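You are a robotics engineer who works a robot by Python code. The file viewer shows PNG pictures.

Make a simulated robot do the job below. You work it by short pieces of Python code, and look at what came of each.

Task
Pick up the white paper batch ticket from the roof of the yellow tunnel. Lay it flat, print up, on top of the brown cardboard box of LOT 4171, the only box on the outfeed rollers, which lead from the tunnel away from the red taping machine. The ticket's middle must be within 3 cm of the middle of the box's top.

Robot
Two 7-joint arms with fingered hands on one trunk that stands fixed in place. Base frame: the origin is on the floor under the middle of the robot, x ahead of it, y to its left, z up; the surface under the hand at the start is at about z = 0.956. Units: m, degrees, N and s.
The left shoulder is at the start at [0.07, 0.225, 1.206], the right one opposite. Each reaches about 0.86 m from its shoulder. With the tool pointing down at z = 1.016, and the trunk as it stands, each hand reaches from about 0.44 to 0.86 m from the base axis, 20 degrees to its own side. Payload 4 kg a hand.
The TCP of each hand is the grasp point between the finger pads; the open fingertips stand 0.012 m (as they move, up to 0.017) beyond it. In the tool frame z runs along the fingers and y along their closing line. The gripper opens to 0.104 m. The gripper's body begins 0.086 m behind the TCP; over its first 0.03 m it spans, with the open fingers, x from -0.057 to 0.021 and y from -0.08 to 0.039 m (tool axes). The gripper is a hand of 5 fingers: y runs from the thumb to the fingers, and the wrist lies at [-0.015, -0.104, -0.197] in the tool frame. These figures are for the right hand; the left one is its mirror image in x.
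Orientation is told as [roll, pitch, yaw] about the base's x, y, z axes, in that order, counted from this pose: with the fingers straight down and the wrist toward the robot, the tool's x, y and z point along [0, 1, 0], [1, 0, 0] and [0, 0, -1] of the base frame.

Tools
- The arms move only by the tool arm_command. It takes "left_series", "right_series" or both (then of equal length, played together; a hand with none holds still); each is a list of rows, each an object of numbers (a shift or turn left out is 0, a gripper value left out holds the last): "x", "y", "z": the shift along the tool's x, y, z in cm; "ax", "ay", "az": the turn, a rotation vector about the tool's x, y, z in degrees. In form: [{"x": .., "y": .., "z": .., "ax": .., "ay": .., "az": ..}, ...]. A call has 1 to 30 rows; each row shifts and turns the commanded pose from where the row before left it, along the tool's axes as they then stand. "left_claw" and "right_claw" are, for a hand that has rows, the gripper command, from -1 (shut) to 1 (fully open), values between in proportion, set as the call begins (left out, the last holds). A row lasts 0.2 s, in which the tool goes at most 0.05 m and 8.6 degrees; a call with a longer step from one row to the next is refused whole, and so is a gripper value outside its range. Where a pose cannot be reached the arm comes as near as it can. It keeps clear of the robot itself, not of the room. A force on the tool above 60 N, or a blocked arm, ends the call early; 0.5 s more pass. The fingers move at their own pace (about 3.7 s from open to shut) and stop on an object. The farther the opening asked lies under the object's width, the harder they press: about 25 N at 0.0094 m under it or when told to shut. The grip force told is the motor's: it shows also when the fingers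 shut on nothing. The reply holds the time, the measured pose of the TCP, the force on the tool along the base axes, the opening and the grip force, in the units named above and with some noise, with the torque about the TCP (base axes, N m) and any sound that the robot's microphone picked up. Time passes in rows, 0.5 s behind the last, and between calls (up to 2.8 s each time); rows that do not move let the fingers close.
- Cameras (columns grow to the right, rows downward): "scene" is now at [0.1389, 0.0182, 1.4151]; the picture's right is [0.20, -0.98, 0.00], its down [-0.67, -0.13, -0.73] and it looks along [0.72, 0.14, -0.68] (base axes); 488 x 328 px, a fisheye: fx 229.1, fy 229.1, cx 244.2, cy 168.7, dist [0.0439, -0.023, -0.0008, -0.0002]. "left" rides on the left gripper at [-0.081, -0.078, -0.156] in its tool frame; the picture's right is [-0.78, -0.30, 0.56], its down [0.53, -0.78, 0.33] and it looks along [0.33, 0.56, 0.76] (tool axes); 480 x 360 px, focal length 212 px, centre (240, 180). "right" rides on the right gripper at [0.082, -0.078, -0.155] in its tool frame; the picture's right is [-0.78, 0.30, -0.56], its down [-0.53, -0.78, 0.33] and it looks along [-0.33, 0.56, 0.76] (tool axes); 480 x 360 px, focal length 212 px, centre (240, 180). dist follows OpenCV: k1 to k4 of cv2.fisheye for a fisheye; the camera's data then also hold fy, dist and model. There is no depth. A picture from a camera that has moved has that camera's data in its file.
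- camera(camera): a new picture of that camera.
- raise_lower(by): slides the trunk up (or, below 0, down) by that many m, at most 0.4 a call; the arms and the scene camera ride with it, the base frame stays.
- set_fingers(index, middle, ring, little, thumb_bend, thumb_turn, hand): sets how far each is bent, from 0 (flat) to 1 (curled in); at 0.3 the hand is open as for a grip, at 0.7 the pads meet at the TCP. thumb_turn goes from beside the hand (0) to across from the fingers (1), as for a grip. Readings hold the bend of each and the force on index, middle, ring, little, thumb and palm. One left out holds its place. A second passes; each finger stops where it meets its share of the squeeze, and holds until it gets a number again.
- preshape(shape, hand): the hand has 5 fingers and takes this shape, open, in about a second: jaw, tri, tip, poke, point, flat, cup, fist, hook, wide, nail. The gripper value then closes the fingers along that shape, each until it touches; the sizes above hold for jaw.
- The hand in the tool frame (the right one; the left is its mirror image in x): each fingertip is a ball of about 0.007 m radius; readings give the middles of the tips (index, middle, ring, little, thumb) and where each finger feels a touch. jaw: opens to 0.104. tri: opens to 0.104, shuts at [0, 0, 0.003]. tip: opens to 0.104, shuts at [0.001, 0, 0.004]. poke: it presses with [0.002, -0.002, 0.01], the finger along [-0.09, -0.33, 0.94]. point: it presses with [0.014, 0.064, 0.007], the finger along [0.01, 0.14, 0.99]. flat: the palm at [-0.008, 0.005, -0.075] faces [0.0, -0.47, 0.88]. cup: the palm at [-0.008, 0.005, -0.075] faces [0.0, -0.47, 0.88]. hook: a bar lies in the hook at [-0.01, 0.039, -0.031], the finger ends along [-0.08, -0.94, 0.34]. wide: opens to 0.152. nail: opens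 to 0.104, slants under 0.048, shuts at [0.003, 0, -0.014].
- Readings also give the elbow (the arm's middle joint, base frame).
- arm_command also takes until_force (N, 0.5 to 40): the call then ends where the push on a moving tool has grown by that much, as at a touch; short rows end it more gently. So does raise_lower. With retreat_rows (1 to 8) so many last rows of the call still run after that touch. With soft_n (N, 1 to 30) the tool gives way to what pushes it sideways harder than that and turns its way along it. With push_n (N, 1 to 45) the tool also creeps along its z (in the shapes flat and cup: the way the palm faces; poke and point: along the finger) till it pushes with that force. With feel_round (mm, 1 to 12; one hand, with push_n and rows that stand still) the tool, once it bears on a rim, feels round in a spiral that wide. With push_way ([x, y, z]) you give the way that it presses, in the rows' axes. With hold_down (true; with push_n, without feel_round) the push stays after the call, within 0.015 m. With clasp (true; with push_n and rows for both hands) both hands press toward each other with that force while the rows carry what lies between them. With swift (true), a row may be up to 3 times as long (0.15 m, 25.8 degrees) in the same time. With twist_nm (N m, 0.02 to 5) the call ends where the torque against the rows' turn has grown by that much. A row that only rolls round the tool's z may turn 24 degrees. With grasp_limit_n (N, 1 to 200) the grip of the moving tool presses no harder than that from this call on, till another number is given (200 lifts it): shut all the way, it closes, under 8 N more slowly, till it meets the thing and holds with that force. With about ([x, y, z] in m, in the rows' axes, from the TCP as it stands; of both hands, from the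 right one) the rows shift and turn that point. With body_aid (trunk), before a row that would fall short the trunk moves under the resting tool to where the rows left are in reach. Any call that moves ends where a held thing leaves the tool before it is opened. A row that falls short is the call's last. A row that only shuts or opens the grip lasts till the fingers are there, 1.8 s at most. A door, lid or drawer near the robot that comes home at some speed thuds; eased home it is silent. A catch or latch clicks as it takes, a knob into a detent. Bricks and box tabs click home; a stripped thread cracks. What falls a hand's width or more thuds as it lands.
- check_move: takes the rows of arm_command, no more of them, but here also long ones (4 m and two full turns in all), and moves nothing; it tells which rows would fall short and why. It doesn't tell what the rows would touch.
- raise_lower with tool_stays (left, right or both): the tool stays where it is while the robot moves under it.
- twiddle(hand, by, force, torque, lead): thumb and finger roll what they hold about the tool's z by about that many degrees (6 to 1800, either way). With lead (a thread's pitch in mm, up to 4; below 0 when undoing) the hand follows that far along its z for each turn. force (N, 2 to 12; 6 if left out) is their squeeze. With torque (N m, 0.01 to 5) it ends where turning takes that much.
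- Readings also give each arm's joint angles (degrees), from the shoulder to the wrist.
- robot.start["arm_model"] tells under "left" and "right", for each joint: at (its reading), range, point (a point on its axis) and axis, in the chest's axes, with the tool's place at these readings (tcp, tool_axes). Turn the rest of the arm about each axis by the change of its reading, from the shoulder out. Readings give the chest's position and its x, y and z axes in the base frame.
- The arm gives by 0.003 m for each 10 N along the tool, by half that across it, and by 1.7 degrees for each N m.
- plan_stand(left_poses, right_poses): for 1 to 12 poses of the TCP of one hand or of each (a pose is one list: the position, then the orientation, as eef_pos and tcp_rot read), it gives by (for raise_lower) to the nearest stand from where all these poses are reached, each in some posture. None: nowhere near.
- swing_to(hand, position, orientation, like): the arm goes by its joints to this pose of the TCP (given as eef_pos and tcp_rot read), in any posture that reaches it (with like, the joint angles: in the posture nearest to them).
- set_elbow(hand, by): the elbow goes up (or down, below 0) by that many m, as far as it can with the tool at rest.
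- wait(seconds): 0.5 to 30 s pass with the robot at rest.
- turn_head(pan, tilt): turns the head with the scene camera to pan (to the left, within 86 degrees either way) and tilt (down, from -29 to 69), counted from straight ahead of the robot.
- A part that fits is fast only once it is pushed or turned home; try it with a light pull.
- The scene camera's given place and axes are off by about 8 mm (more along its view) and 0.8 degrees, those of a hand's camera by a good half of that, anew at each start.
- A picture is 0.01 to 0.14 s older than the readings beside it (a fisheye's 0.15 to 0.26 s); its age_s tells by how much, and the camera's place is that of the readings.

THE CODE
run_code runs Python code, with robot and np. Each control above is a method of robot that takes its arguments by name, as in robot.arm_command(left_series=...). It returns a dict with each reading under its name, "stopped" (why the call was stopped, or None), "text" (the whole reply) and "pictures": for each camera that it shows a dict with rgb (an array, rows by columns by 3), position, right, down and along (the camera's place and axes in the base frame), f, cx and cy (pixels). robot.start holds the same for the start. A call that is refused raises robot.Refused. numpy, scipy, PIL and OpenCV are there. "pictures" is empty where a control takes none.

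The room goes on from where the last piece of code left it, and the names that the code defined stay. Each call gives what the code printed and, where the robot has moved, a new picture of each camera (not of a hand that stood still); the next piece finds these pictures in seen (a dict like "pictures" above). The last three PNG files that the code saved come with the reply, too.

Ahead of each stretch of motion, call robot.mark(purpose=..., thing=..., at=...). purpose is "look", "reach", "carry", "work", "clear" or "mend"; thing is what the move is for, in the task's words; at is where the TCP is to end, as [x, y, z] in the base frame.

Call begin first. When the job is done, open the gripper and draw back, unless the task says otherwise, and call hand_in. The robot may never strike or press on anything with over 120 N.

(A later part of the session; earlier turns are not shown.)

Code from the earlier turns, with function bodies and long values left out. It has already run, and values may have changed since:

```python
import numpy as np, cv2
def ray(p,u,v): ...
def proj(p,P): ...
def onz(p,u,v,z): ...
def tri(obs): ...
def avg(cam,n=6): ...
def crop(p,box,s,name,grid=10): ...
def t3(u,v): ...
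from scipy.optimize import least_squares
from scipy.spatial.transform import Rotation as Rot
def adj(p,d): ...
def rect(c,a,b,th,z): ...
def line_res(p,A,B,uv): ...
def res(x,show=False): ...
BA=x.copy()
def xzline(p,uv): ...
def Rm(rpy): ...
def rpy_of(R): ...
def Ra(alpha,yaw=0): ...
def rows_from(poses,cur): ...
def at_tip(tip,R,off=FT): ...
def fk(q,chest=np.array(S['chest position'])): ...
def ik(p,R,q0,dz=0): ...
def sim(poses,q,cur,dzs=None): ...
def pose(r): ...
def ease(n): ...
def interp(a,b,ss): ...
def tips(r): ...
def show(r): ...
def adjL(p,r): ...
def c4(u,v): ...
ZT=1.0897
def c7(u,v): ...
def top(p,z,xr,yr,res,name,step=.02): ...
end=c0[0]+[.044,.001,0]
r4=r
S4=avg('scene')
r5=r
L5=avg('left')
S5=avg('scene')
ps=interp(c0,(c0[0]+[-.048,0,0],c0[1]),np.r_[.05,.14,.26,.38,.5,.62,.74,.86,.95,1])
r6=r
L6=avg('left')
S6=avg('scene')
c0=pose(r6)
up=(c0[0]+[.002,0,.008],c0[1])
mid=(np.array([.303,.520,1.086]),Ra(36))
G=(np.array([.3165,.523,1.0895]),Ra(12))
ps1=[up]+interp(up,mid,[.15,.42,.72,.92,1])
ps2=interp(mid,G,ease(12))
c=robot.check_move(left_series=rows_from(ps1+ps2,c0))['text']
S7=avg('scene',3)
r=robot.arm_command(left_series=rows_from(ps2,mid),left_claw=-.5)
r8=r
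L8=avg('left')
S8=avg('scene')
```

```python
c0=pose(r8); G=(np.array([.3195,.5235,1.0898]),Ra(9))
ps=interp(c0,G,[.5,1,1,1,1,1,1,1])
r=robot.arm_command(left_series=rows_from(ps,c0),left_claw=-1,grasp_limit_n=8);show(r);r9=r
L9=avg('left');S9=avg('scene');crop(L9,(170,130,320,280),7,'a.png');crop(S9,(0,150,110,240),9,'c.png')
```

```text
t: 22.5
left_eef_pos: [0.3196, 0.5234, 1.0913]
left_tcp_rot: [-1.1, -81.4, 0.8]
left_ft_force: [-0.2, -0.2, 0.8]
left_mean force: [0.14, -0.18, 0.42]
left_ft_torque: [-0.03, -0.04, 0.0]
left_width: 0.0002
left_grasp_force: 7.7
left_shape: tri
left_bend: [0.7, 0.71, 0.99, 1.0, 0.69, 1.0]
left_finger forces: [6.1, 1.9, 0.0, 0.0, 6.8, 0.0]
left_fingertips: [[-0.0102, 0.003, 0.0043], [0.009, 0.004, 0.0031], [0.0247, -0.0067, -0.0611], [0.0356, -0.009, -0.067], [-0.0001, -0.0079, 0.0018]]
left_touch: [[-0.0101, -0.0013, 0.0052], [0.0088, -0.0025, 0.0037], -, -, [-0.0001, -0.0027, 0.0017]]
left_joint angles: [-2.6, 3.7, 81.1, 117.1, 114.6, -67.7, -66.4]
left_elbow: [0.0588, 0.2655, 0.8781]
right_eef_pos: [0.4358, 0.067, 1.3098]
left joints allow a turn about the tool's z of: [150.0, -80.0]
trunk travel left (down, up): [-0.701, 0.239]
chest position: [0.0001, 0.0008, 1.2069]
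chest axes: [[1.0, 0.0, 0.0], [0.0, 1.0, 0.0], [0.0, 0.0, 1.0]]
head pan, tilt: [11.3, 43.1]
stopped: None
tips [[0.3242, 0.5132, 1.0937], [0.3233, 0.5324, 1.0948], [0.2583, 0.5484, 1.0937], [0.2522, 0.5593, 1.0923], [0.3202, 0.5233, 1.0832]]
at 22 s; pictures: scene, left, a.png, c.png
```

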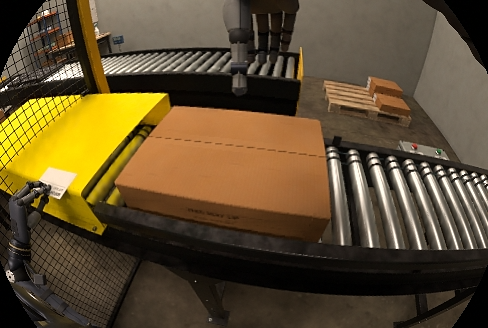

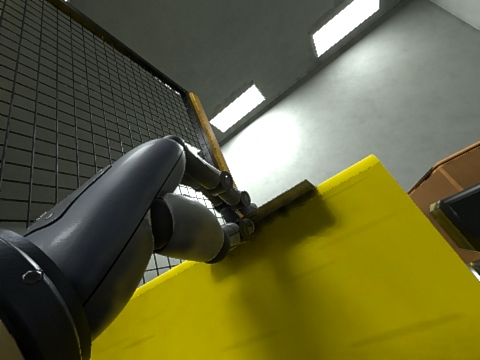

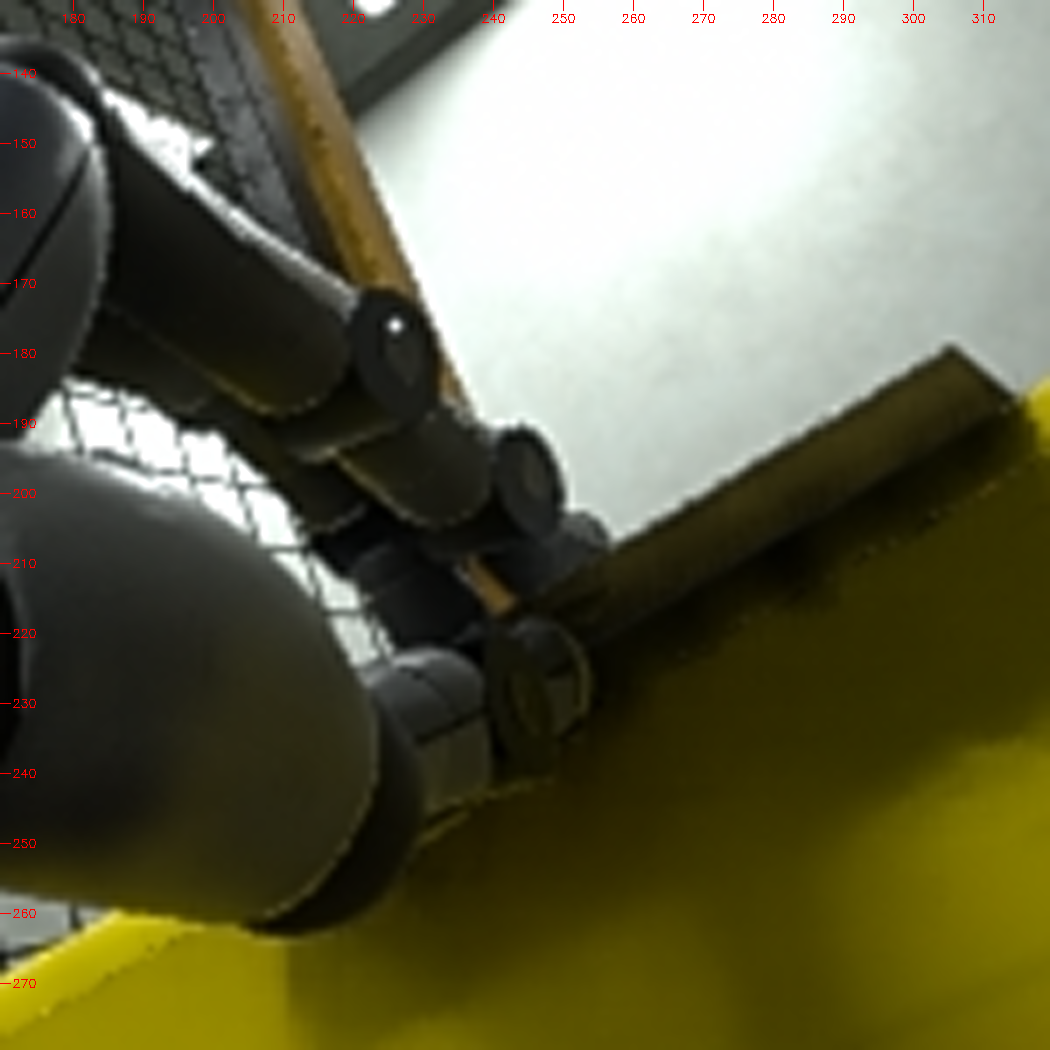

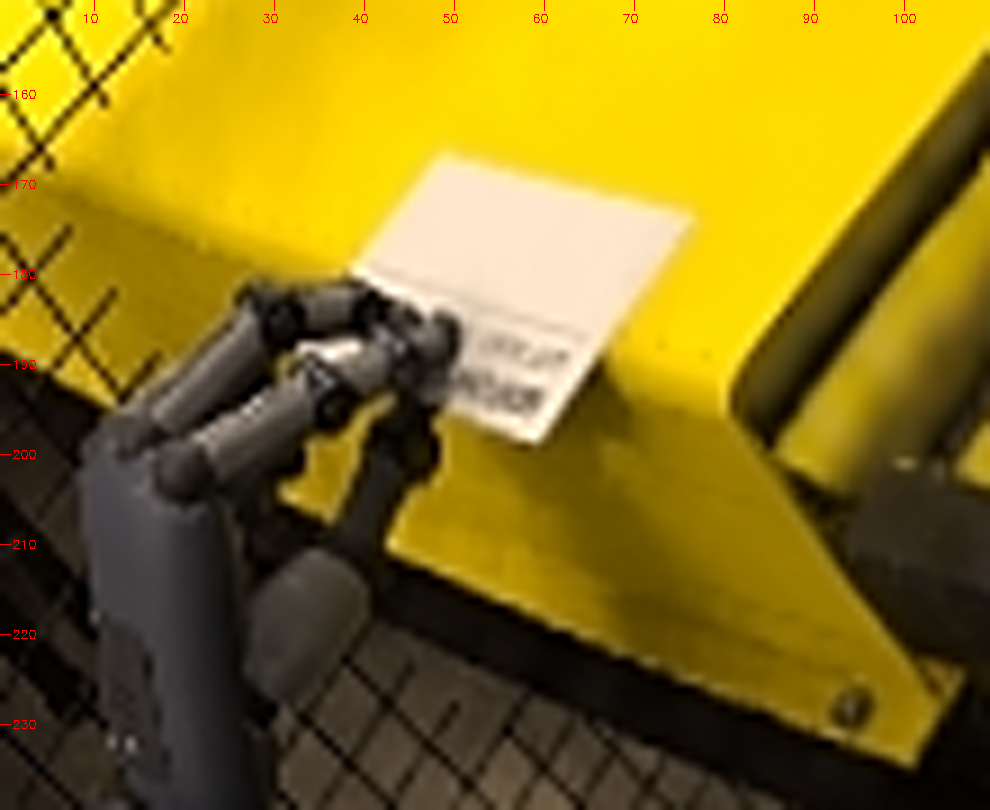

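```python
OB={'tunnel':([.33,.408,.9],[.8,1.2,1.09]),'rail':([.325,-1,.85],[.8,.41,1.03]),'flange':([.31,.40,.85],[.8,1.2,.96]),'box':([.396,-.096,.95],[.745,.364,1.07]),'rhand':([.30,0.0,1.295],[.52,.10,1.5])}
def dbox(P,b): return np.linalg.norm(np.maximum(0,np.maximum(np.array(b[0])-P,P-np.array(b[1]))),axis=-1)
HP=np.array([[.015,-.104,-.197,.055],[.015,-.07,-.15,.045],[.015,-.045,-.115,.04],[-.081,-.078,-.156,.03],[0,-.035,-.065,.02],[0,-.025,-.025,.012],[.015,.02,-.07,.03]])
def sim2(poses,q,cur,dz=0,pr=True):
    out=[]
    for k,(p,R) in enumerate(poses):
        for s in np.linspace(0,1,4)[1:]:
            pp,RR=interp(cur,(np.array(p),R),[s])[0]; q,e,pts=ik(pp,RR,q,dz)
        cur=(np.array(p),R)
        fa=np.r_[pts[3]+np.linspace(0,1,8)[:,None]*(pts[4]-pts[3]),pts[4]+np.linspace(0,1,15)[:,None]*(pts[5]-pts[4])]
        hp=np.array(p)+HP[:,:3]@R.T
        cf=min((round(float(dbox(fa,b).min()-.05),3),n) for n,b in OB.items() if n!='rhand'); ch=min((round(float((dbox(hp-[0,0,dz*(n=='rhand')],b)-HP[:,3]).min()),3),n) for n,b in OB.items())
        if pr: print(k,np.round(q),round(e,1),'elb',pts[3].round(3),'wr',pts[5].round(3),cf,ch)
c0=pose(r9);q9=np.array(r9['left_joint angles'])
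for dz,yaw in [(0,0),(0,-20),(.12,0),(.12,-20),(.12,-35)]:
    print(dz,yaw)
    st=(c0[0]+[0,0,dz],c0[1])
    P=[(c0[0]+[0,0,max(dz,.08)],c0[1]),([.46,.41,1.20],Ra(28,yaw/2)),([.53,.27,1.18],Ra(36,yaw)),([.545,.14,1.125],Ra(38,yaw)),([.54,.14,1.09],Ra(58,yaw)),([.50,.15,1.10],Ra(60,yaw))]
    sim2(P,q9,st,dz)
```

```text
0 0
0 [ -4.  13.  81. 125. 109. -60. -51.] 0.0 elb [0.052 0.317 0.888] wr [0.109 0.539 1.097] (0.171, 'tunnel') (0.06, 'tunnel')
1 [ 11.  22.  46. 139.  54. -65. -10.] 0.0 elb [0.139 0.362 0.912] wr [0.237 0.425 1.2  ] (0.071, 'tunnel') (0.079, 'tunnel')
2 [ 23.   9.  11. 142.  14. -75.   0.] 0.0 elb [0.217 0.282 0.915] wr [0.309 0.285 1.211] (0.009, 'rail') (0.092, 'box')
3 [ 15.  -7. -14. 138. -17. -65.   4.] 0.0 elb [0.173 0.181 0.895] wr [0.325 0.155 1.164] (0.008, 'rail') (0.039, 'box')
4 [ 24. -11. -11. 134. -15. -90.   0.] 0.0 elb [0.22  0.161 0.918] wr [0.347 0.155 1.202] (-0.01, 'rail') (0.016, 'box')
5 [  25.  -11.  -11.  142.  -16. -100.   -2.] 0.0 elb [0.223 0.159 0.921] wr [0.311 0.165 1.219] (0.005, 'rail') (0.027, 'box')
0 -20
0 [ -4.  13.  81. 125. 109. -60. -51.] 0.0 elb [0.052 0.317 0.888] wr [0.109 0.539 1.097] (0.171, 'tunnel') (0.06, 'tunnel')
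1 [  5.  30.  49. 133.  72. -59. -14.] 0.0 elb [0.105 0.403 0.929] wr [0.243 0.463 1.2  ] (0.075, 'tunnel') (0.077, 'tunnel')
2 [ 19.  28.  18. 133.  51. -63.  -2.] 0.0 elb [0.182 0.385 0.938] wr [0.327 0.36  1.211] (0.014, 'tunnel') (0.076, 'tunnel')
3 [ 18.  10.  -4. 136.  21. -62.   1.] 0.0 elb [0.186 0.284 0.902] wr [0.344 0.229 1.164] (-0.005, 'rail') (0.039, 'box')
4 [ 27.  12.  -8. 133.  22. -87.   6.] 0.0 elb [0.236 0.292 0.928] wr [0.364 0.22  1.202] (-0.024, 'rail') (0.016, 'box')
5 [ 28.  13.  -5. 140.  25. -95.   8.] 0.0 elb [0.237 0.3   0.93 ] wr [0.327 0.229 1.219] (-0.007, 'rail') (0.027, 'box')
0.12 0
0 [ -3.   4.  81. 117. 114. -68. -66.] 0.0 elb [0.058 0.267 0.998] wr [0.109 0.539 1.137] (0.176, 'tunnel') (0.096, 'tunnel')
1 [  5.  -3.  53. 134.  65. -62. -44.] 0.0 elb [0.112 0.225 0.998] wr [0.237 0.425 1.2  ] (0.086, 'tunnel') (0.079, 'tunnel')
2 [  9. -23.  28. 137.  28. -59. -42.] 0.0 elb [0.137 0.105 1.025] wr [0.309 0.285 1.211] (0.075, 'rail') (0.092, 'box')
3 [ -6. -23.  -3. 129.  -1. -34. -22.] 0.0 elb [0.056 0.096 1.022] wr [0.325 0.155 1.164] (0.064, 'rail') (0.039, 'box')
4 [  2. -23.  -3. 129. -13. -61. -14.] 0.0 elb [0.1   0.096 1.023] wr [0.347 0.155 1.202] (0.069, 'rail') (0.016, 'box')
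5 [ -2. -23.  -4. 137. -13. -68. -15.] 0.0 elb [0.081 0.096 1.022] wr [0.311 0.165 1.219] (0.095, 'rail') (0.027, 'box')
0.12 -20
0 [ -3.   4.  81. 117. 114. -68. -66.] 0.0 elb [0.058 0.267 0.998] wr [0.109 0.539 1.137] (0.176, 'tunnel') (0.096, 'tunnel')
1 [  2.   6.  53. 127.  79. -63. -45.] 0.0 elb [0.094 0.278 1.   ] wr [0.243 0.463 1.2  ] (0.083, 'tunnel') (0.077, 'tunnel')
2 [  9.  -0.  30. 129.  56. -65. -38.] 0.0 elb [0.136 0.234 1.002] wr [0.327 0.36  1.211] (0.061, 'rail') (0.076, 'tunnel')
3 [  1. -18.  11. 128.  38. -53. -46.] 0.0 elb [0.093 0.13  1.01 ] wr [0.344 0.229 1.164] (0.049, 'rail') (0.039, 'box')
4 [  8. -19.  10. 128.  17. -74. -35.] 0.0 elb [0.133 0.122 1.018] wr [0.364 0.22  1.202] (0.051, 'rail') (0.016, 'box')
5 [  5. -19.  10. 136.  17. -81. -33.] 0.0 elb [0.118 0.123 1.015] wr [0.327 0.229 1.219] (0.074, 'rail') (0.027, 'box')
0.12 -35
0 [ -3.   4.  81. 117. 114. -68. -66.] 0.0 elb [0.058 0.267 0.998] wr [0.109 0.539 1.137] (0.176, 'tunnel') (0.096, 'tunnel')
1 [  1.  12.  52. 122.  88. -65. -47.] 0.0 elb [0.089 0.311 1.007] wr [0.252 0.491 1.2  ] (0.079, 'tunnel') (0.076, 'tunnel')
2 [ 10.  12.  29. 119.  77. -68. -43.] 0.0 elb [0.142 0.305 1.013] wr [0.358 0.409 1.211] (0.022, 'tunnel') (0.067, 'tunnel')
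3 [  5.  -2.  12. 121.  58. -59. -46.] 0.0 elb [0.118 0.216 0.999] wr [0.374 0.278 1.164] (0.028, 'rail') (0.039, 'box')
4 [ 11.   0.   7. 122.  40. -75. -31.] 0.0 elb [0.152 0.231 1.005] wr [0.39  0.263 1.202] (0.03, 'rail') (0.016, 'box')
5 [  8.   2.   9. 130.  40. -81. -28.] 0.0 elb [0.134 0.239 1.001] wr [0.354 0.271 1.219] (0.054, 'rail') (0.027, 'box')
at 22 s; pictures: none, as the robot has not moved
```

```python
robot.mark(purpose='carry',thing='white paper batch ticket',at=[.32,.523,1.261])
r=robot.raise_lower(by=.17);show(r);r10=r
L10=avg('left');S10=avg('scene');crop(L10,(170,130,320,280),7,'a.png');crop(S10,(0,150,110,240),9,'c.png')
```

```text
t: 25.1
left_eef_pos: [0.3201, 0.5235, 1.2605]
left_tcp_rot: [-0.7, -81.4, 0.6]
left_ft_force: [0.2, 0.1, 0.3]
left_ft_torque: [0.0, 0.02, -0.04]
left_width: 0.0002
left_grasp_force: 7.8
left_shape: tri
left_bend: [0.7, 0.71, 1.0, 1.0, 0.69, 1.0]
left_finger forces: [3.9, 2.7, 0.1, 0.0, 6.7, 0.0]
left_fingertips: [[-0.0089, 0.0021, 0.004], [0.0095, 0.0057, 0.0034], [0.0249, -0.0046, -0.0655], [0.037, -0.0062, -0.0721], [0.0, -0.006, 0.0015]]
left_touch: [[-0.0081, -0.0033, 0.0043], [0.0097, 0.0007, 0.0033], -, -, [-0.0012, -0.0026, 0.0025]]
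left_joint angles: [-2.7, 3.7, 81.2, 116.9, 114.7, -67.9, -66.6]
left_elbow: [0.0579, 0.2657, 1.0482]
right_eef_pos: [0.4366, 0.0684, 1.4783]
trunk travel left (down, up): [-0.871, 0.069]
chest position: [-0.0008, 0.0003, 1.3767]
chest axes: [[1.0, 0.0, -0.0004], [0.0, 1.0, -0.0001], [0.0004, 0.0001, 1.0]]
head pan, tilt: [11.3, 43.1]
stopped: None
tips [[0.3244, 0.5146, 1.262], [0.3243, 0.533, 1.2656], [0.2547, 0.5485, 1.2657], [0.2479, 0.5606, 1.2651], [0.3207, 0.5235, 1.2543]]
at 25 s; pictures: scene, right, left, a.png, c.png
```

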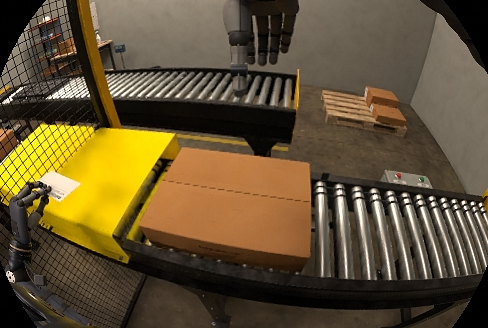

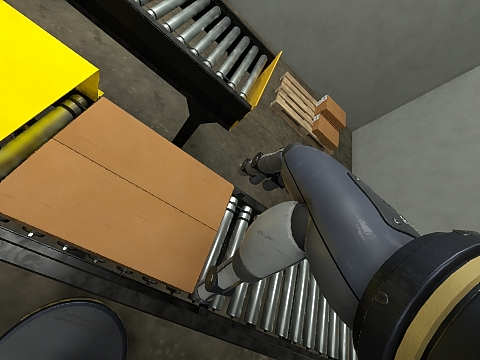

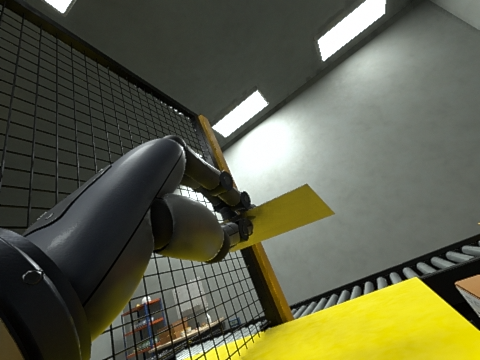

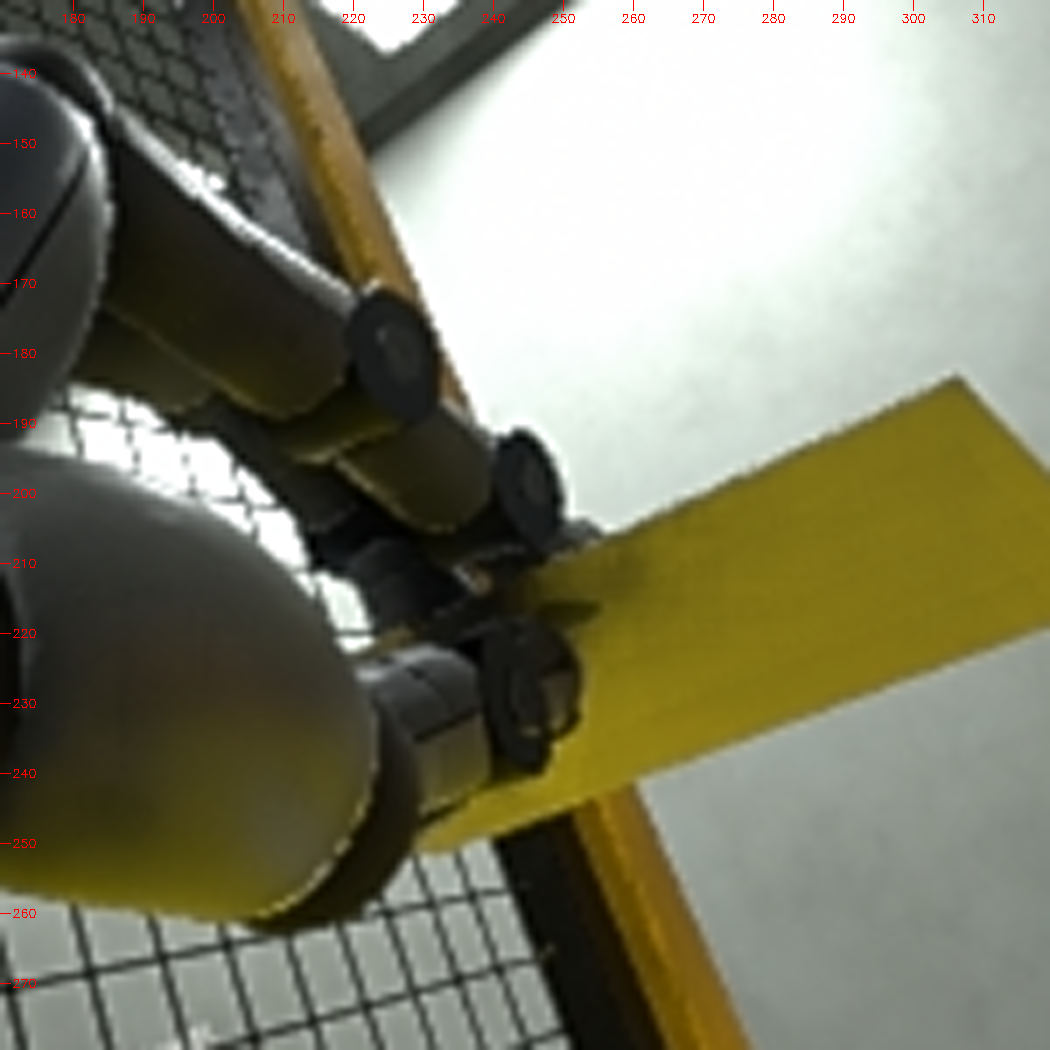

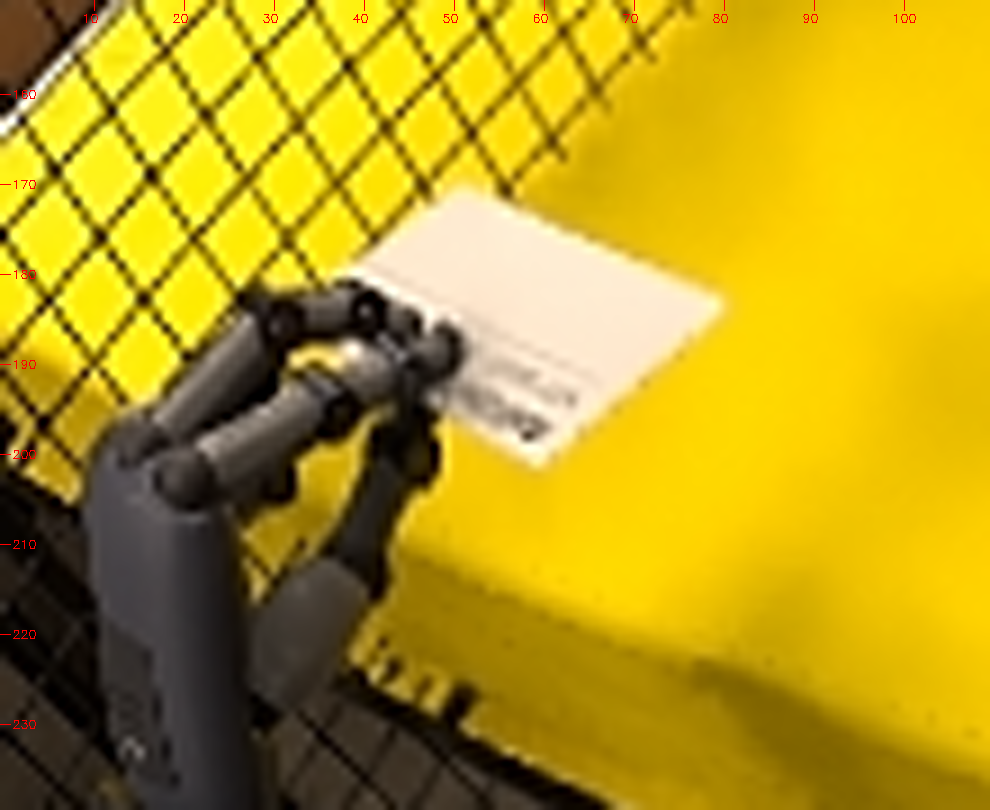

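```python
l10=adjL(L10,r10);s10=adj(S10,BA[:6]);R10=avg('right');rr10=adj(R10,BA[12:18])
def c9(u,v): return ((u+.5)/9-.5,150+(v+.5)/9-.5)
TK={'FR':[.039,-.065,0],'NR':[-.039,-.065,0],'NL':[-.039,.065,0],'FL':[.039,.065,0]}
def fit_ticket(obs,x0):
    def f(x): 
        R=Rot.from_euler('xyz',x[3:]).as_matrix(); return np.concatenate([proj(p,x[:3]+R@TK[k])[0]-uv for p,k,uv in obs])
    s=least_squares(f,x0);print('ticket',s.x[:3],np.degrees(s.x[3:]),s.fun.round(1));return s.x[:3],Rot.from_euler('xyz',s.x[3:]).as_matrix()
tc,tR=fit_ticket([(l10,'NR',(306.4,182.8)),(l10,'FR',(334.5,214)),(s10,'NR',c9(539,469)),(s10,'FR',c9(727,299)),(s10,'FL',c9(464,182))],np.r_[.345,.523,1.25,0,.3,0])
p,R=pose(r10); TC=R.T@(tc-p); TR=R.T@tR; print(TC,TR)
print({k:(TC+TR@v).round(4).tolist() for k,v in TK.items()})
_=top(s10,1.068,(.36,.78),(-.14,.42),.0006,'a.png',.05);_=top(rr10,1.068,(.36,.78),(-.14,.42),.0006,'b.png',.05);crop(L10,(200,160,350,270),7,'c.png')
```

```text
ticket [0.3449 0.5236 1.2507] [ 7.4043 13.6133 -0.0074] [-0.4 -0.  -0.2 -0.2  0.8  0.4  1.5  0.3 -0.5  0.1]
[ 0.0002 -0.006   0.026 ] [[ 0.0019  0.9915 -0.1303]
 [-0.0874  0.1299  0.9877]
 [ 0.9962  0.0095  0.0869]]
{'FR': [-0.0642, -0.0179, 0.0642], 'NR': [-0.0644, -0.0111, -0.0135], 'NL': [0.0645, 0.0058, -0.0122], 'FL': [0.0647, -0.001, 0.0655]}
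at 25 s; pictures: a.png, b.png, c.png
```

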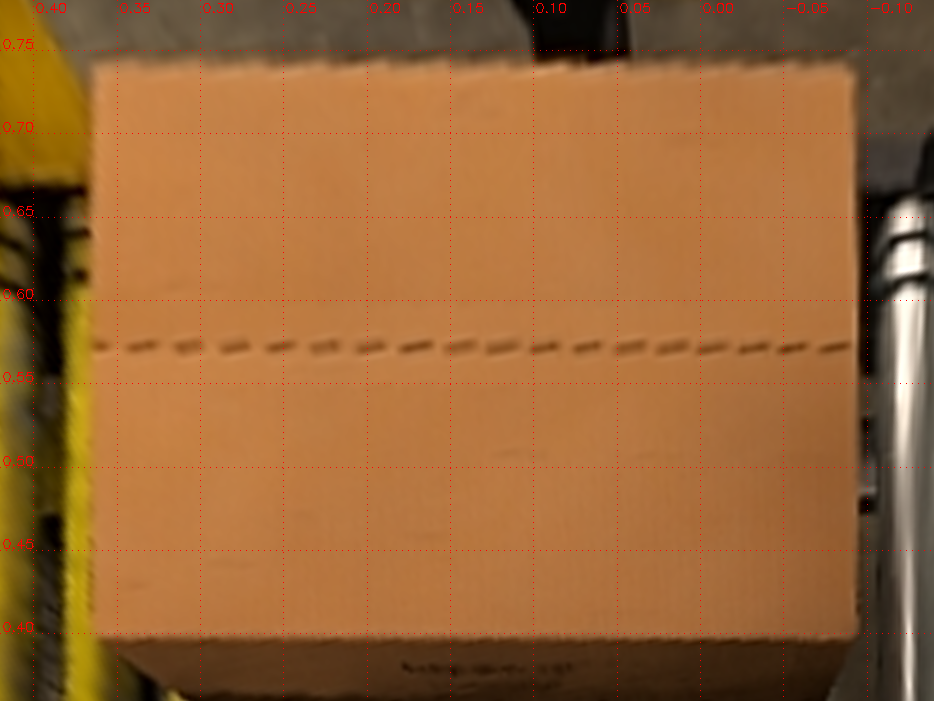

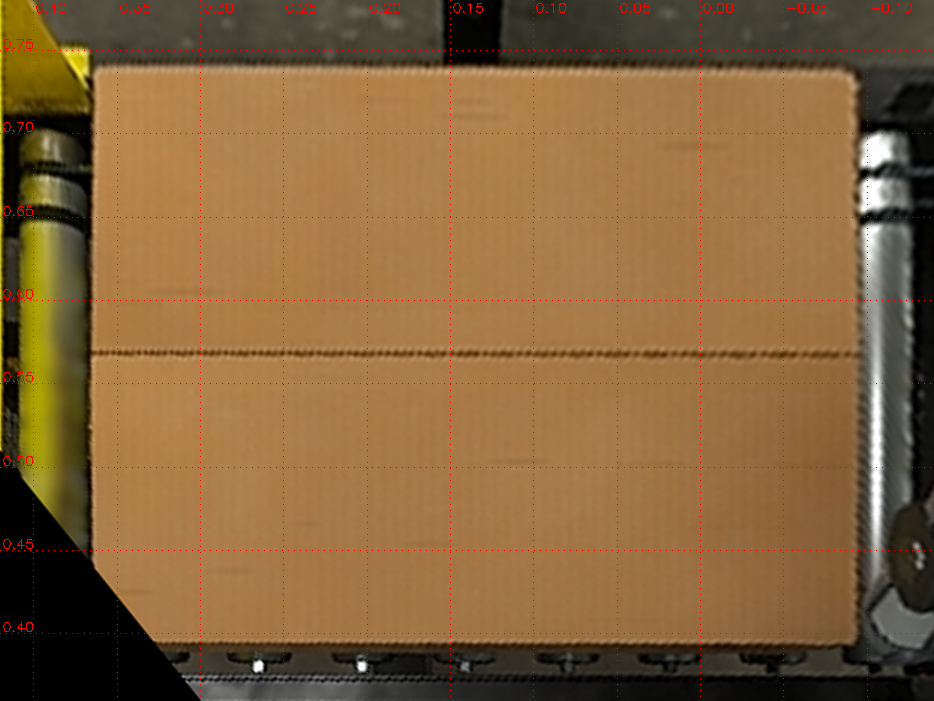

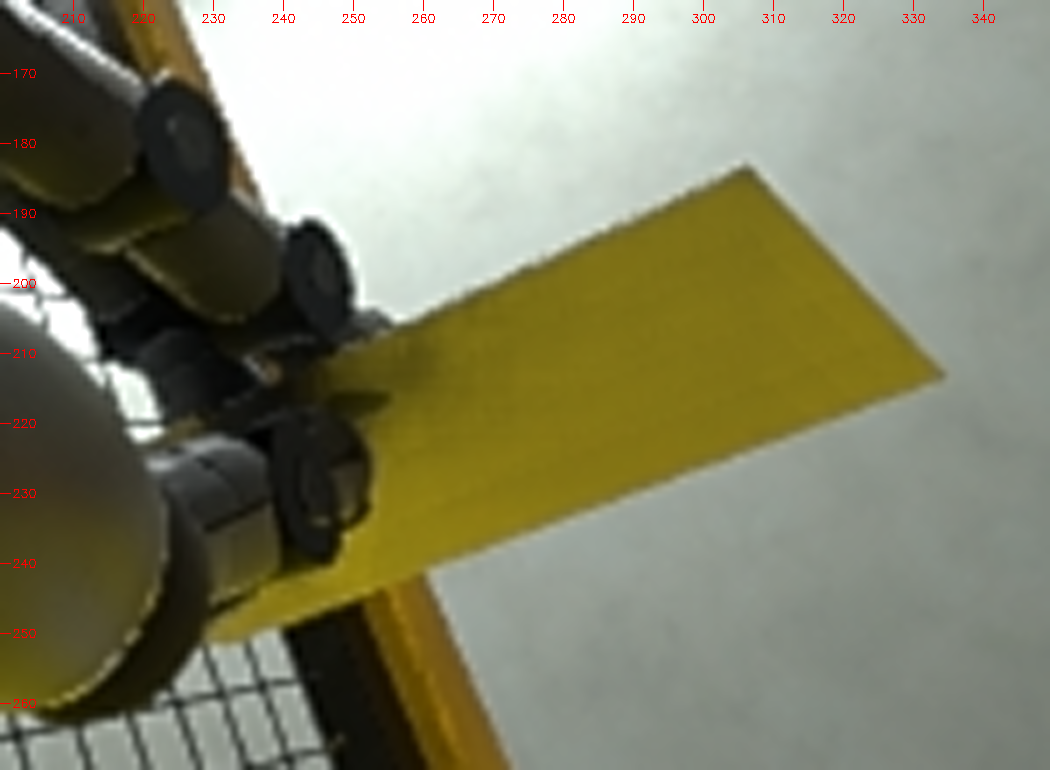

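```python
BC=np.array([.568,.135,1.068]);YAW=-15;BETA=41
fw=np.array([np.cos(np.radians(YAW)),np.sin(np.radians(YAW)),0])
FE=BC+fw*(.039+.004)
tRg=Rot.from_euler('xyz',[0,BETA,YAW],degrees=True).as_matrix()
Rg=tRg@TR.T; pg=FE-tRg@[.039,0,0]-Rg@TC
print(pg,rpy_of(Rg))
c0=pose(r10); H=(pg+[0,0,.02],Rg)
def bez(P,s): 
    P=[np.array(p,float) for p in P]
    while len(P)>1: P=[a+(b-a)*s for a,b in zip(P,P[1:])]
    return P[0]
ss=ease(18)
ps=[(bez([c0[0],[.44,.47,1.26],[.54,.21,1.22],H[0]],s),o[1]) for s,o in zip(ss,interp(c0,H,ss))]
sim2(ps[1::2]+[(pg,Rg)],np.array(r10['left_joint angles']),c0,.171)
rows=rows_from(ps,c0);print(max(np.linalg.norm([w['x'],w['y'],w['z']]) for w in rows))
print(robot.check_move(left_series=rows_from(ps+[(pg,Rg),(pg-fw*.02+[0,0,-.015],Ra(62,YAW)),(pg-fw*.05+[0,0,.10],Ra(62,YAW))],c0))['text'])
```

```text
[0.5643 0.1364 1.1137] [ -9.61   -53.392   -2.4135]
0 [ -2.   3.  79. 118. 112. -66. -66.] 0.0 elb [0.061 0.264 1.048] wr [0.121 0.534 1.19 ] (0.181, 'tunnel') (0.14, 'tunnel')
1 [ -1.   2.  73. 121. 106. -64. -64.] 0.0 elb [0.068 0.255 1.047] wr [0.15  0.514 1.198] (0.159, 'tunnel') (0.132, 'tunnel')
2 [ -0.  -2.  64. 127.  95. -60. -60.] 0.0 elb [0.077 0.231 1.046] wr [0.191 0.472 1.205] (0.129, 'tunnel') (0.114, 'tunnel')
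3 [  1. -10.  52. 132.  80. -57. -57.] 0.0 elb [0.09  0.186 1.049] wr [0.236 0.409 1.208] (0.099, 'tunnel') (0.095, 'tunnel')
4 [  3. -20.  39. 133.  64. -55. -58.] 0.0 elb [0.1   0.125 1.063] wr [0.279 0.336 1.205] (0.095, 'tunnel') (0.09, 'tunnel')
5 [ -1. -23.  24. 130.  51. -46. -56.] 0.0 elb [0.081 0.104 1.069] wr [0.312 0.27  1.195] (0.096, 'rail') (0.09, 'box')
6 [ -3. -23.  14. 126.  41. -39. -51.] 0.0 elb [0.072 0.101 1.07 ] wr [0.335 0.224 1.182] (0.078, 'box') (0.07, 'box')
7 [ -4. -23.  10. 122.  37. -36. -48.] 0.0 elb [0.069 0.1   1.071] wr [0.346 0.2   1.169] (0.061, 'box') (0.054, 'box')
8 [ -4. -23.   9. 120.  36. -36. -48.] 0.0 elb [0.069 0.1   1.071] wr [0.35  0.193 1.164] (0.055, 'box') (0.046, 'box')
9 [ -5. -21.   8. 118.  39. -32. -50.] 0.0 elb [0.061 0.112 1.066] wr [0.35  0.193 1.144] (0.037, 'box') (0.026, 'box')
4.667749064241142
every row is in reach
left fingertips at the last pose, as now bent (base frame): [[0.515, 0.139, 1.211], [0.522, 0.156, 1.213], [0.487, 0.182, 1.27], [0.487, 0.195, 1.273], [0.509, 0.15, 1.208]]
at 25 s; pictures: scene
```

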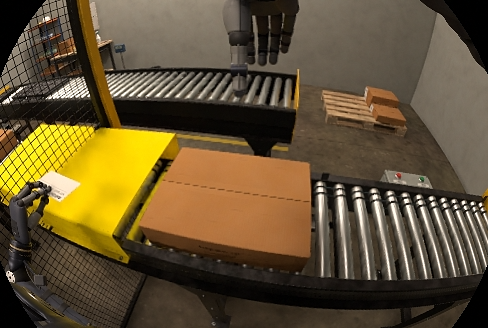

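```python
robot.mark(purpose='carry',thing='white paper batch ticket',at=[float(v) for v in pg])
r=robot.arm_command(left_series=rows);show(r);r11=r
L11=avg('left');S11=avg('scene');R11=avg('right')
crop(L11,(190,160,380,300),6,'a.png');crop(S11,(170,140,290,260),8,'b.png');crop(R11,(60,140,200,280),7,'c.png')
p,R=pose(r11);C=np.array([p+R@(TC+TR@v) for v in TK.values()]);print(C)
print(proj(adjL(L11,r11),C),proj(adj(S11,BA[:6]),C),proj(adj(R11,BA[12:18]),C))
```

```text
t: 29.1
left_eef_pos: [0.5625, 0.1368, 1.1338]
left_tcp_rot: [-9.4, -53.5, -2.6]
left_ft_force: [-0.5, 0.0, 0.2]
left_ft_torque: [0.02, 0.02, -0.02]
left_width: 0.0002
left_grasp_force: 7.8
left_shape: tri
left_bend: [0.7, 0.71, 1.0, 1.0, 0.69, 1.0]
left_finger forces: [4.0, 2.9, 0.1, 0.0, 6.9, 0.1]
left_fingertips: [[-0.0089, 0.0021, 0.004], [0.0095, 0.0057, 0.0034], [0.0249, -0.0046, -0.0655], [0.037, -0.0062, -0.0721], [0.0, -0.006, 0.0015]]
left_touch: [[-0.0092, -0.0029, 0.0039], [0.0101, 0.0005, 0.0032], -, -, [-0.0008, -0.0019, 0.003]]
left_joint angles: [-4.9, -0.2, -6.0, 120.7, 10.1, -25.4, -4.2]
left_elbow: [0.0615, 0.2263, 1.047]
right_eef_pos: [0.4373, 0.0674, 1.4797]
left joints allow a turn about the tool's z of: [70.0, 0.0]
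trunk travel left (down, up): [-0.871, 0.069]
chest position: [-0.0009, 0.0006, 1.3765]
chest axes: [[1.0, 0.0, -0.0003], [0.0, 1.0, -0.0004], [0.0003, 0.0004, 1.0]]
head pan, tilt: [11.3, 43.1]
stopped: None
tips [[0.5653, 0.1272, 1.134], [0.5702, 0.1453, 1.1355], [0.5127, 0.1744, 1.1661], [0.5087, 0.1876, 1.1675], [0.5601, 0.1367, 1.1281]]
[[0.591  0.0616 1.088 ]
 [0.534  0.0767 1.1391]
 [0.5677 0.2023 1.1394]
 [0.6247 0.1872 1.0883]]
[[333.4509 215.837 ]
 [304.3965 185.1255]
 [177.9158 242.2265]
 [228.2367 254.2761]] [[258.5797 184.9666]
 [250.5211 187.0834]
 [207.514  171.4485]
 [219.5066 171.1199]] [[176.4477 196.5678]
 [166.9469 207.0968]
 [124.8895 166.9424]
 [140.5302 161.4352]]
at 29 s; pictures: scene, left, a.png, b.png, c.png
```

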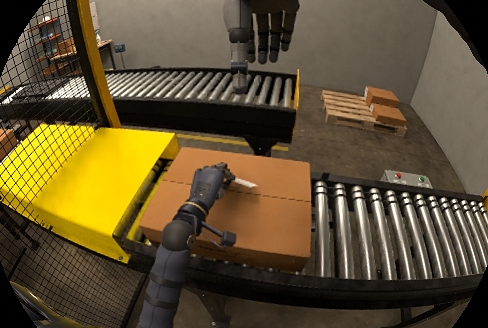

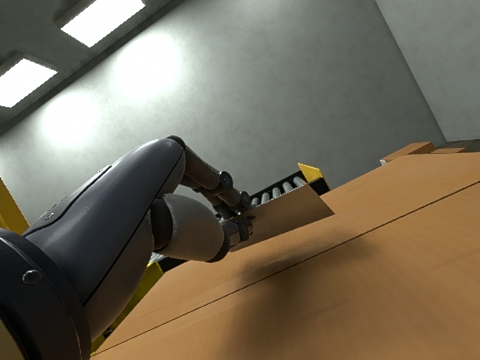

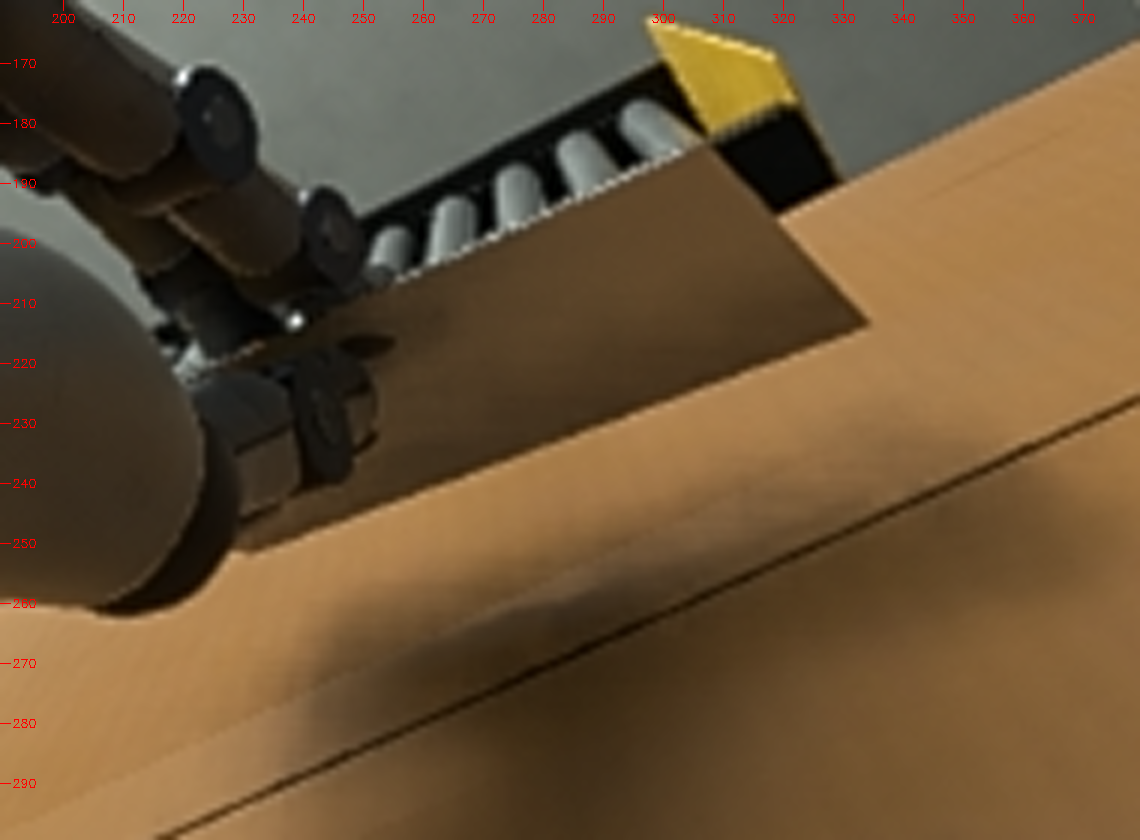

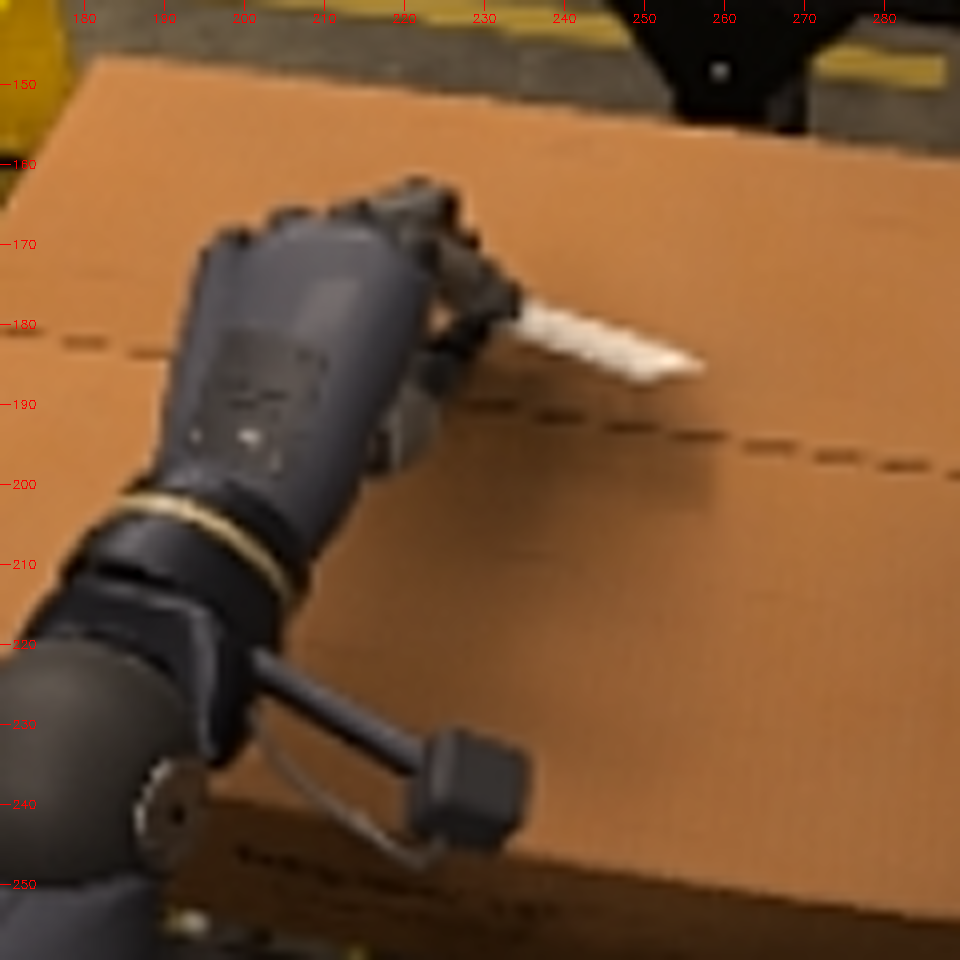

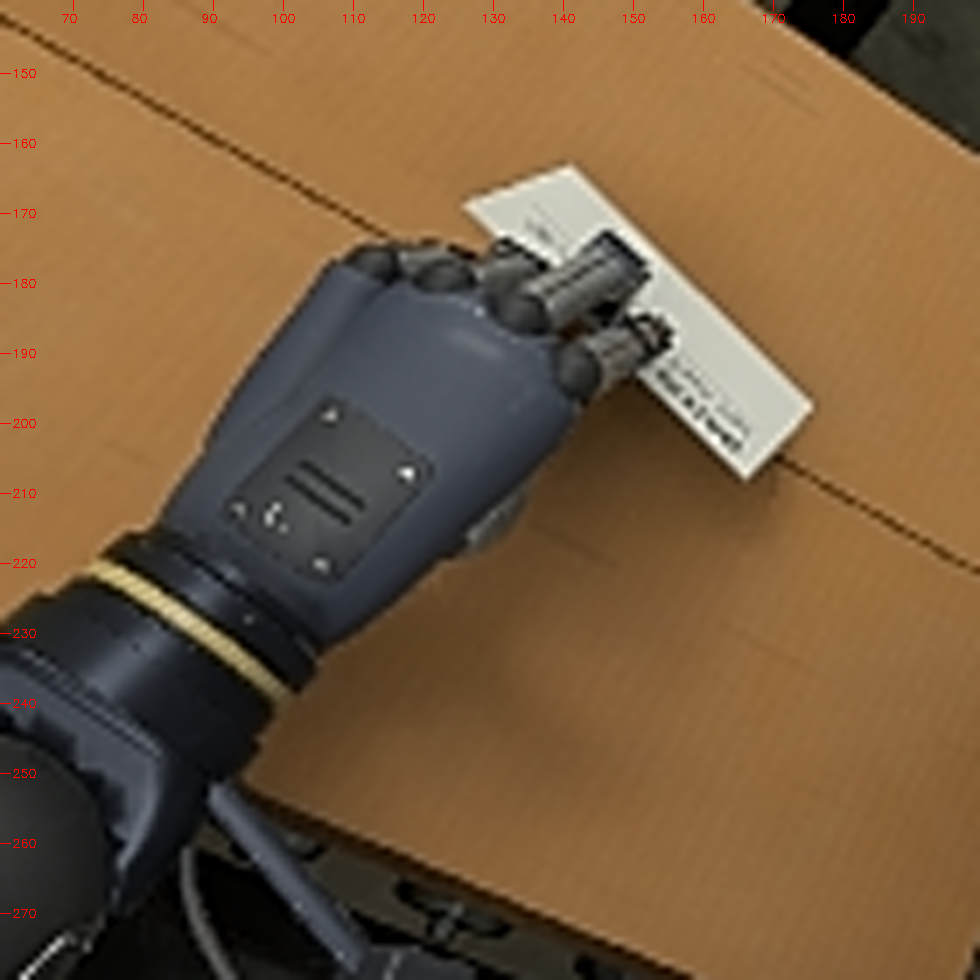

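```python
c0=pose(r11); G=(pg+[0,0,-.001],Rg)
ps1=interp(c0,G,[.2,.43,.66,.85,.96,1])
Re=Ra(62,YAW); th0=G[0]+Rg@[0,-.006,.0015]; th1=FE-fw*.096+[0,0,.018]
ss=ease(12);ps2=[]
for k,(s,o) in enumerate(zip(ss,interp(G,(G[0],Re),ss))):
    ty=max(-.037,-.006-.0135*(.2*(k+1)+.1)); s2=.5*s+.5*(k+1)/12
    ps2.append((th0+(th1-th0)*s2-o[1]@[0,ty,.002],o[1]))
print(np.array([p for p,_ in ps2]))
c=robot.check_move(left_series=rows_from(ps1+ps2,c0))['text'];print(c);assert 'every row' in c
robot.mark(purpose='carry',thing='white paper batch ticket',at=[float(v) for v in G[0]])
r=robot.arm_command(left_series=rows_from(ps1,c0),until_force=3);show(r);r12=r
L12=avg('left',3);crop(L12,(190,160,380,300),6,'a.png')
assert abs(r['left_eef_pos'][2]-G[0][2])<.004 and r['left_finger forces'][4]>2
robot.mark(purpose='clear',thing='white paper batch ticket',at=[float(v) for v in ps2[-1][0]])
r=robot.arm_command(left_series=rows_from(ps2,pose(r12)),left_claw=.15);show(r);r13=r
L13=avg('left');R13=avg('right');crop(L13,(170,130,380,330),5,'b.png');_=top(adj(R13,BA[12:18]),1.068,(.36,.78),(-.14,.42),.0006,'c.png',.05)
```

```text
[[0.5641 0.137  1.1151]
 [0.5628 0.1376 1.1157]
 [0.5612 0.1382 1.1158]
 [0.5594 0.1388 1.1154]
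 [0.5575 0.1393 1.1146]
 [0.5556 0.1397 1.1134]
 [0.5539 0.14   1.112 ]
 [0.5523 0.1401 1.1104]
 [0.551  0.1401 1.1088]
 [0.5501 0.1401 1.1074]
 [0.5496 0.14   1.1065]
 [0.5475 0.1405 1.1051]]
every row is in reach
left fingertips at the last pose, as now bent (base frame): [[0.548, 0.13, 1.102], [0.555, 0.147, 1.104], [0.521, 0.173, 1.161], [0.52, 0.186, 1.165], [0.542, 0.141, 1.1]]
t: 30.5
left_eef_pos: [0.5634, 0.1363, 1.1128]
left_tcp_rot: [-9.7, -53.1, -2.5]
left_ft_force: [0.0, -0.6, -0.3]
left_ft_torque: [-0.04, 0.02, 0.0]
left_width: 0.0002
left_grasp_force: 8.0
left_shape: tri
left_bend: [0.7, 0.71, 1.0, 1.0, 0.69, 1.0]
left_finger forces: [3.9, 3.0, 0.0, 0.1, 6.8, 0.0]
left_fingertips: [[-0.0089, 0.0021, 0.004], [0.0095, 0.0057, 0.0034], [0.0249, -0.0046, -0.0655], [0.037, -0.0062, -0.0721], [0.0, -0.006, 0.0015]]
left_touch: [[-0.0094, -0.0034, 0.004], [0.0103, 0.0007, 0.0039], -, -, [-0.0005, -0.0022, 0.0028]]
left_joint angles: [-5.7, 0.3, -6.3, 117.9, 10.6, -22.0, -4.3]
left_elbow: [0.0587, 0.2243, 1.0434]
right_eef_pos: [0.437, 0.0669, 1.4796]
left joints allow a turn about the tool's z of: [70.0, 0.0]
trunk travel left (down, up): [-0.871, 0.069]
chest position: [-0.0012, 0.0002, 1.3765]
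chest axes: [[1.0, 0.0, 0.0], [0.0, 1.0, 0.0], [0.0, 0.0, 1.0]]
head pan, tilt: [11.3, 43.1]
stopped: None
tips [[0.5662, 0.1267, 1.113], [0.5712, 0.1448, 1.1144], [0.514, 0.1741, 1.1454], [0.51, 0.1873, 1.1468], [0.561, 0.1362, 1.1071]]
t: 33.2
left_eef_pos: [0.5482, 0.1402, 1.103]
left_tcp_rot: [-0.1, -28.1, -14.8]
left_ft_force: [0.8, -0.3, -0.5]
left_ft_torque: [-0.01, 0.0, 0.0]
left_width: 0.0591
left_grasp_force: 0.1
left_shape: tri
left_bend: [0.47, 0.47, 0.95, 0.96, 0.48, 1.0]
left_finger forces: [0.0, 0.1, 0.0, 0.0, 0.0, 0.0]
left_fingertips: [[-0.0094, 0.0372, 0.004], [0.0088, 0.0364, 0.0026], [0.025, -0.0076, -0.055], [0.036, -0.0083, -0.0604], [-0.0001, -0.0378, 0.0036]]
left_joint angles: [7.5, 13.7, -13.3, 123.7, 10.2, -61.8, 7.7]
left_elbow: [0.1294, 0.2948, 1.0615]
right_eef_pos: [0.4369, 0.067, 1.4796]
left joints allow a turn about the tool's z of: [280.0, -30.0]
trunk travel left (down, up): [-0.871, 0.069]
chest position: [-0.0013, 0.0002, 1.3764]
chest axes: [[1.0, 0.0, 0.0], [0.0, 1.0, -0.0001], [0.0, 0.0001, 1.0]]
head pan, tilt: [11.3, 43.1]
stopped: None
tips [[0.5793, 0.1222, 1.117], [0.5827, 0.1402, 1.1178], [0.5231, 0.1728, 1.1479], [0.5229, 0.1842, 1.1523], [0.5176, 0.1482, 1.082]]
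at 33 s; pictures: scene, left, a.png, b.png, c.png
```

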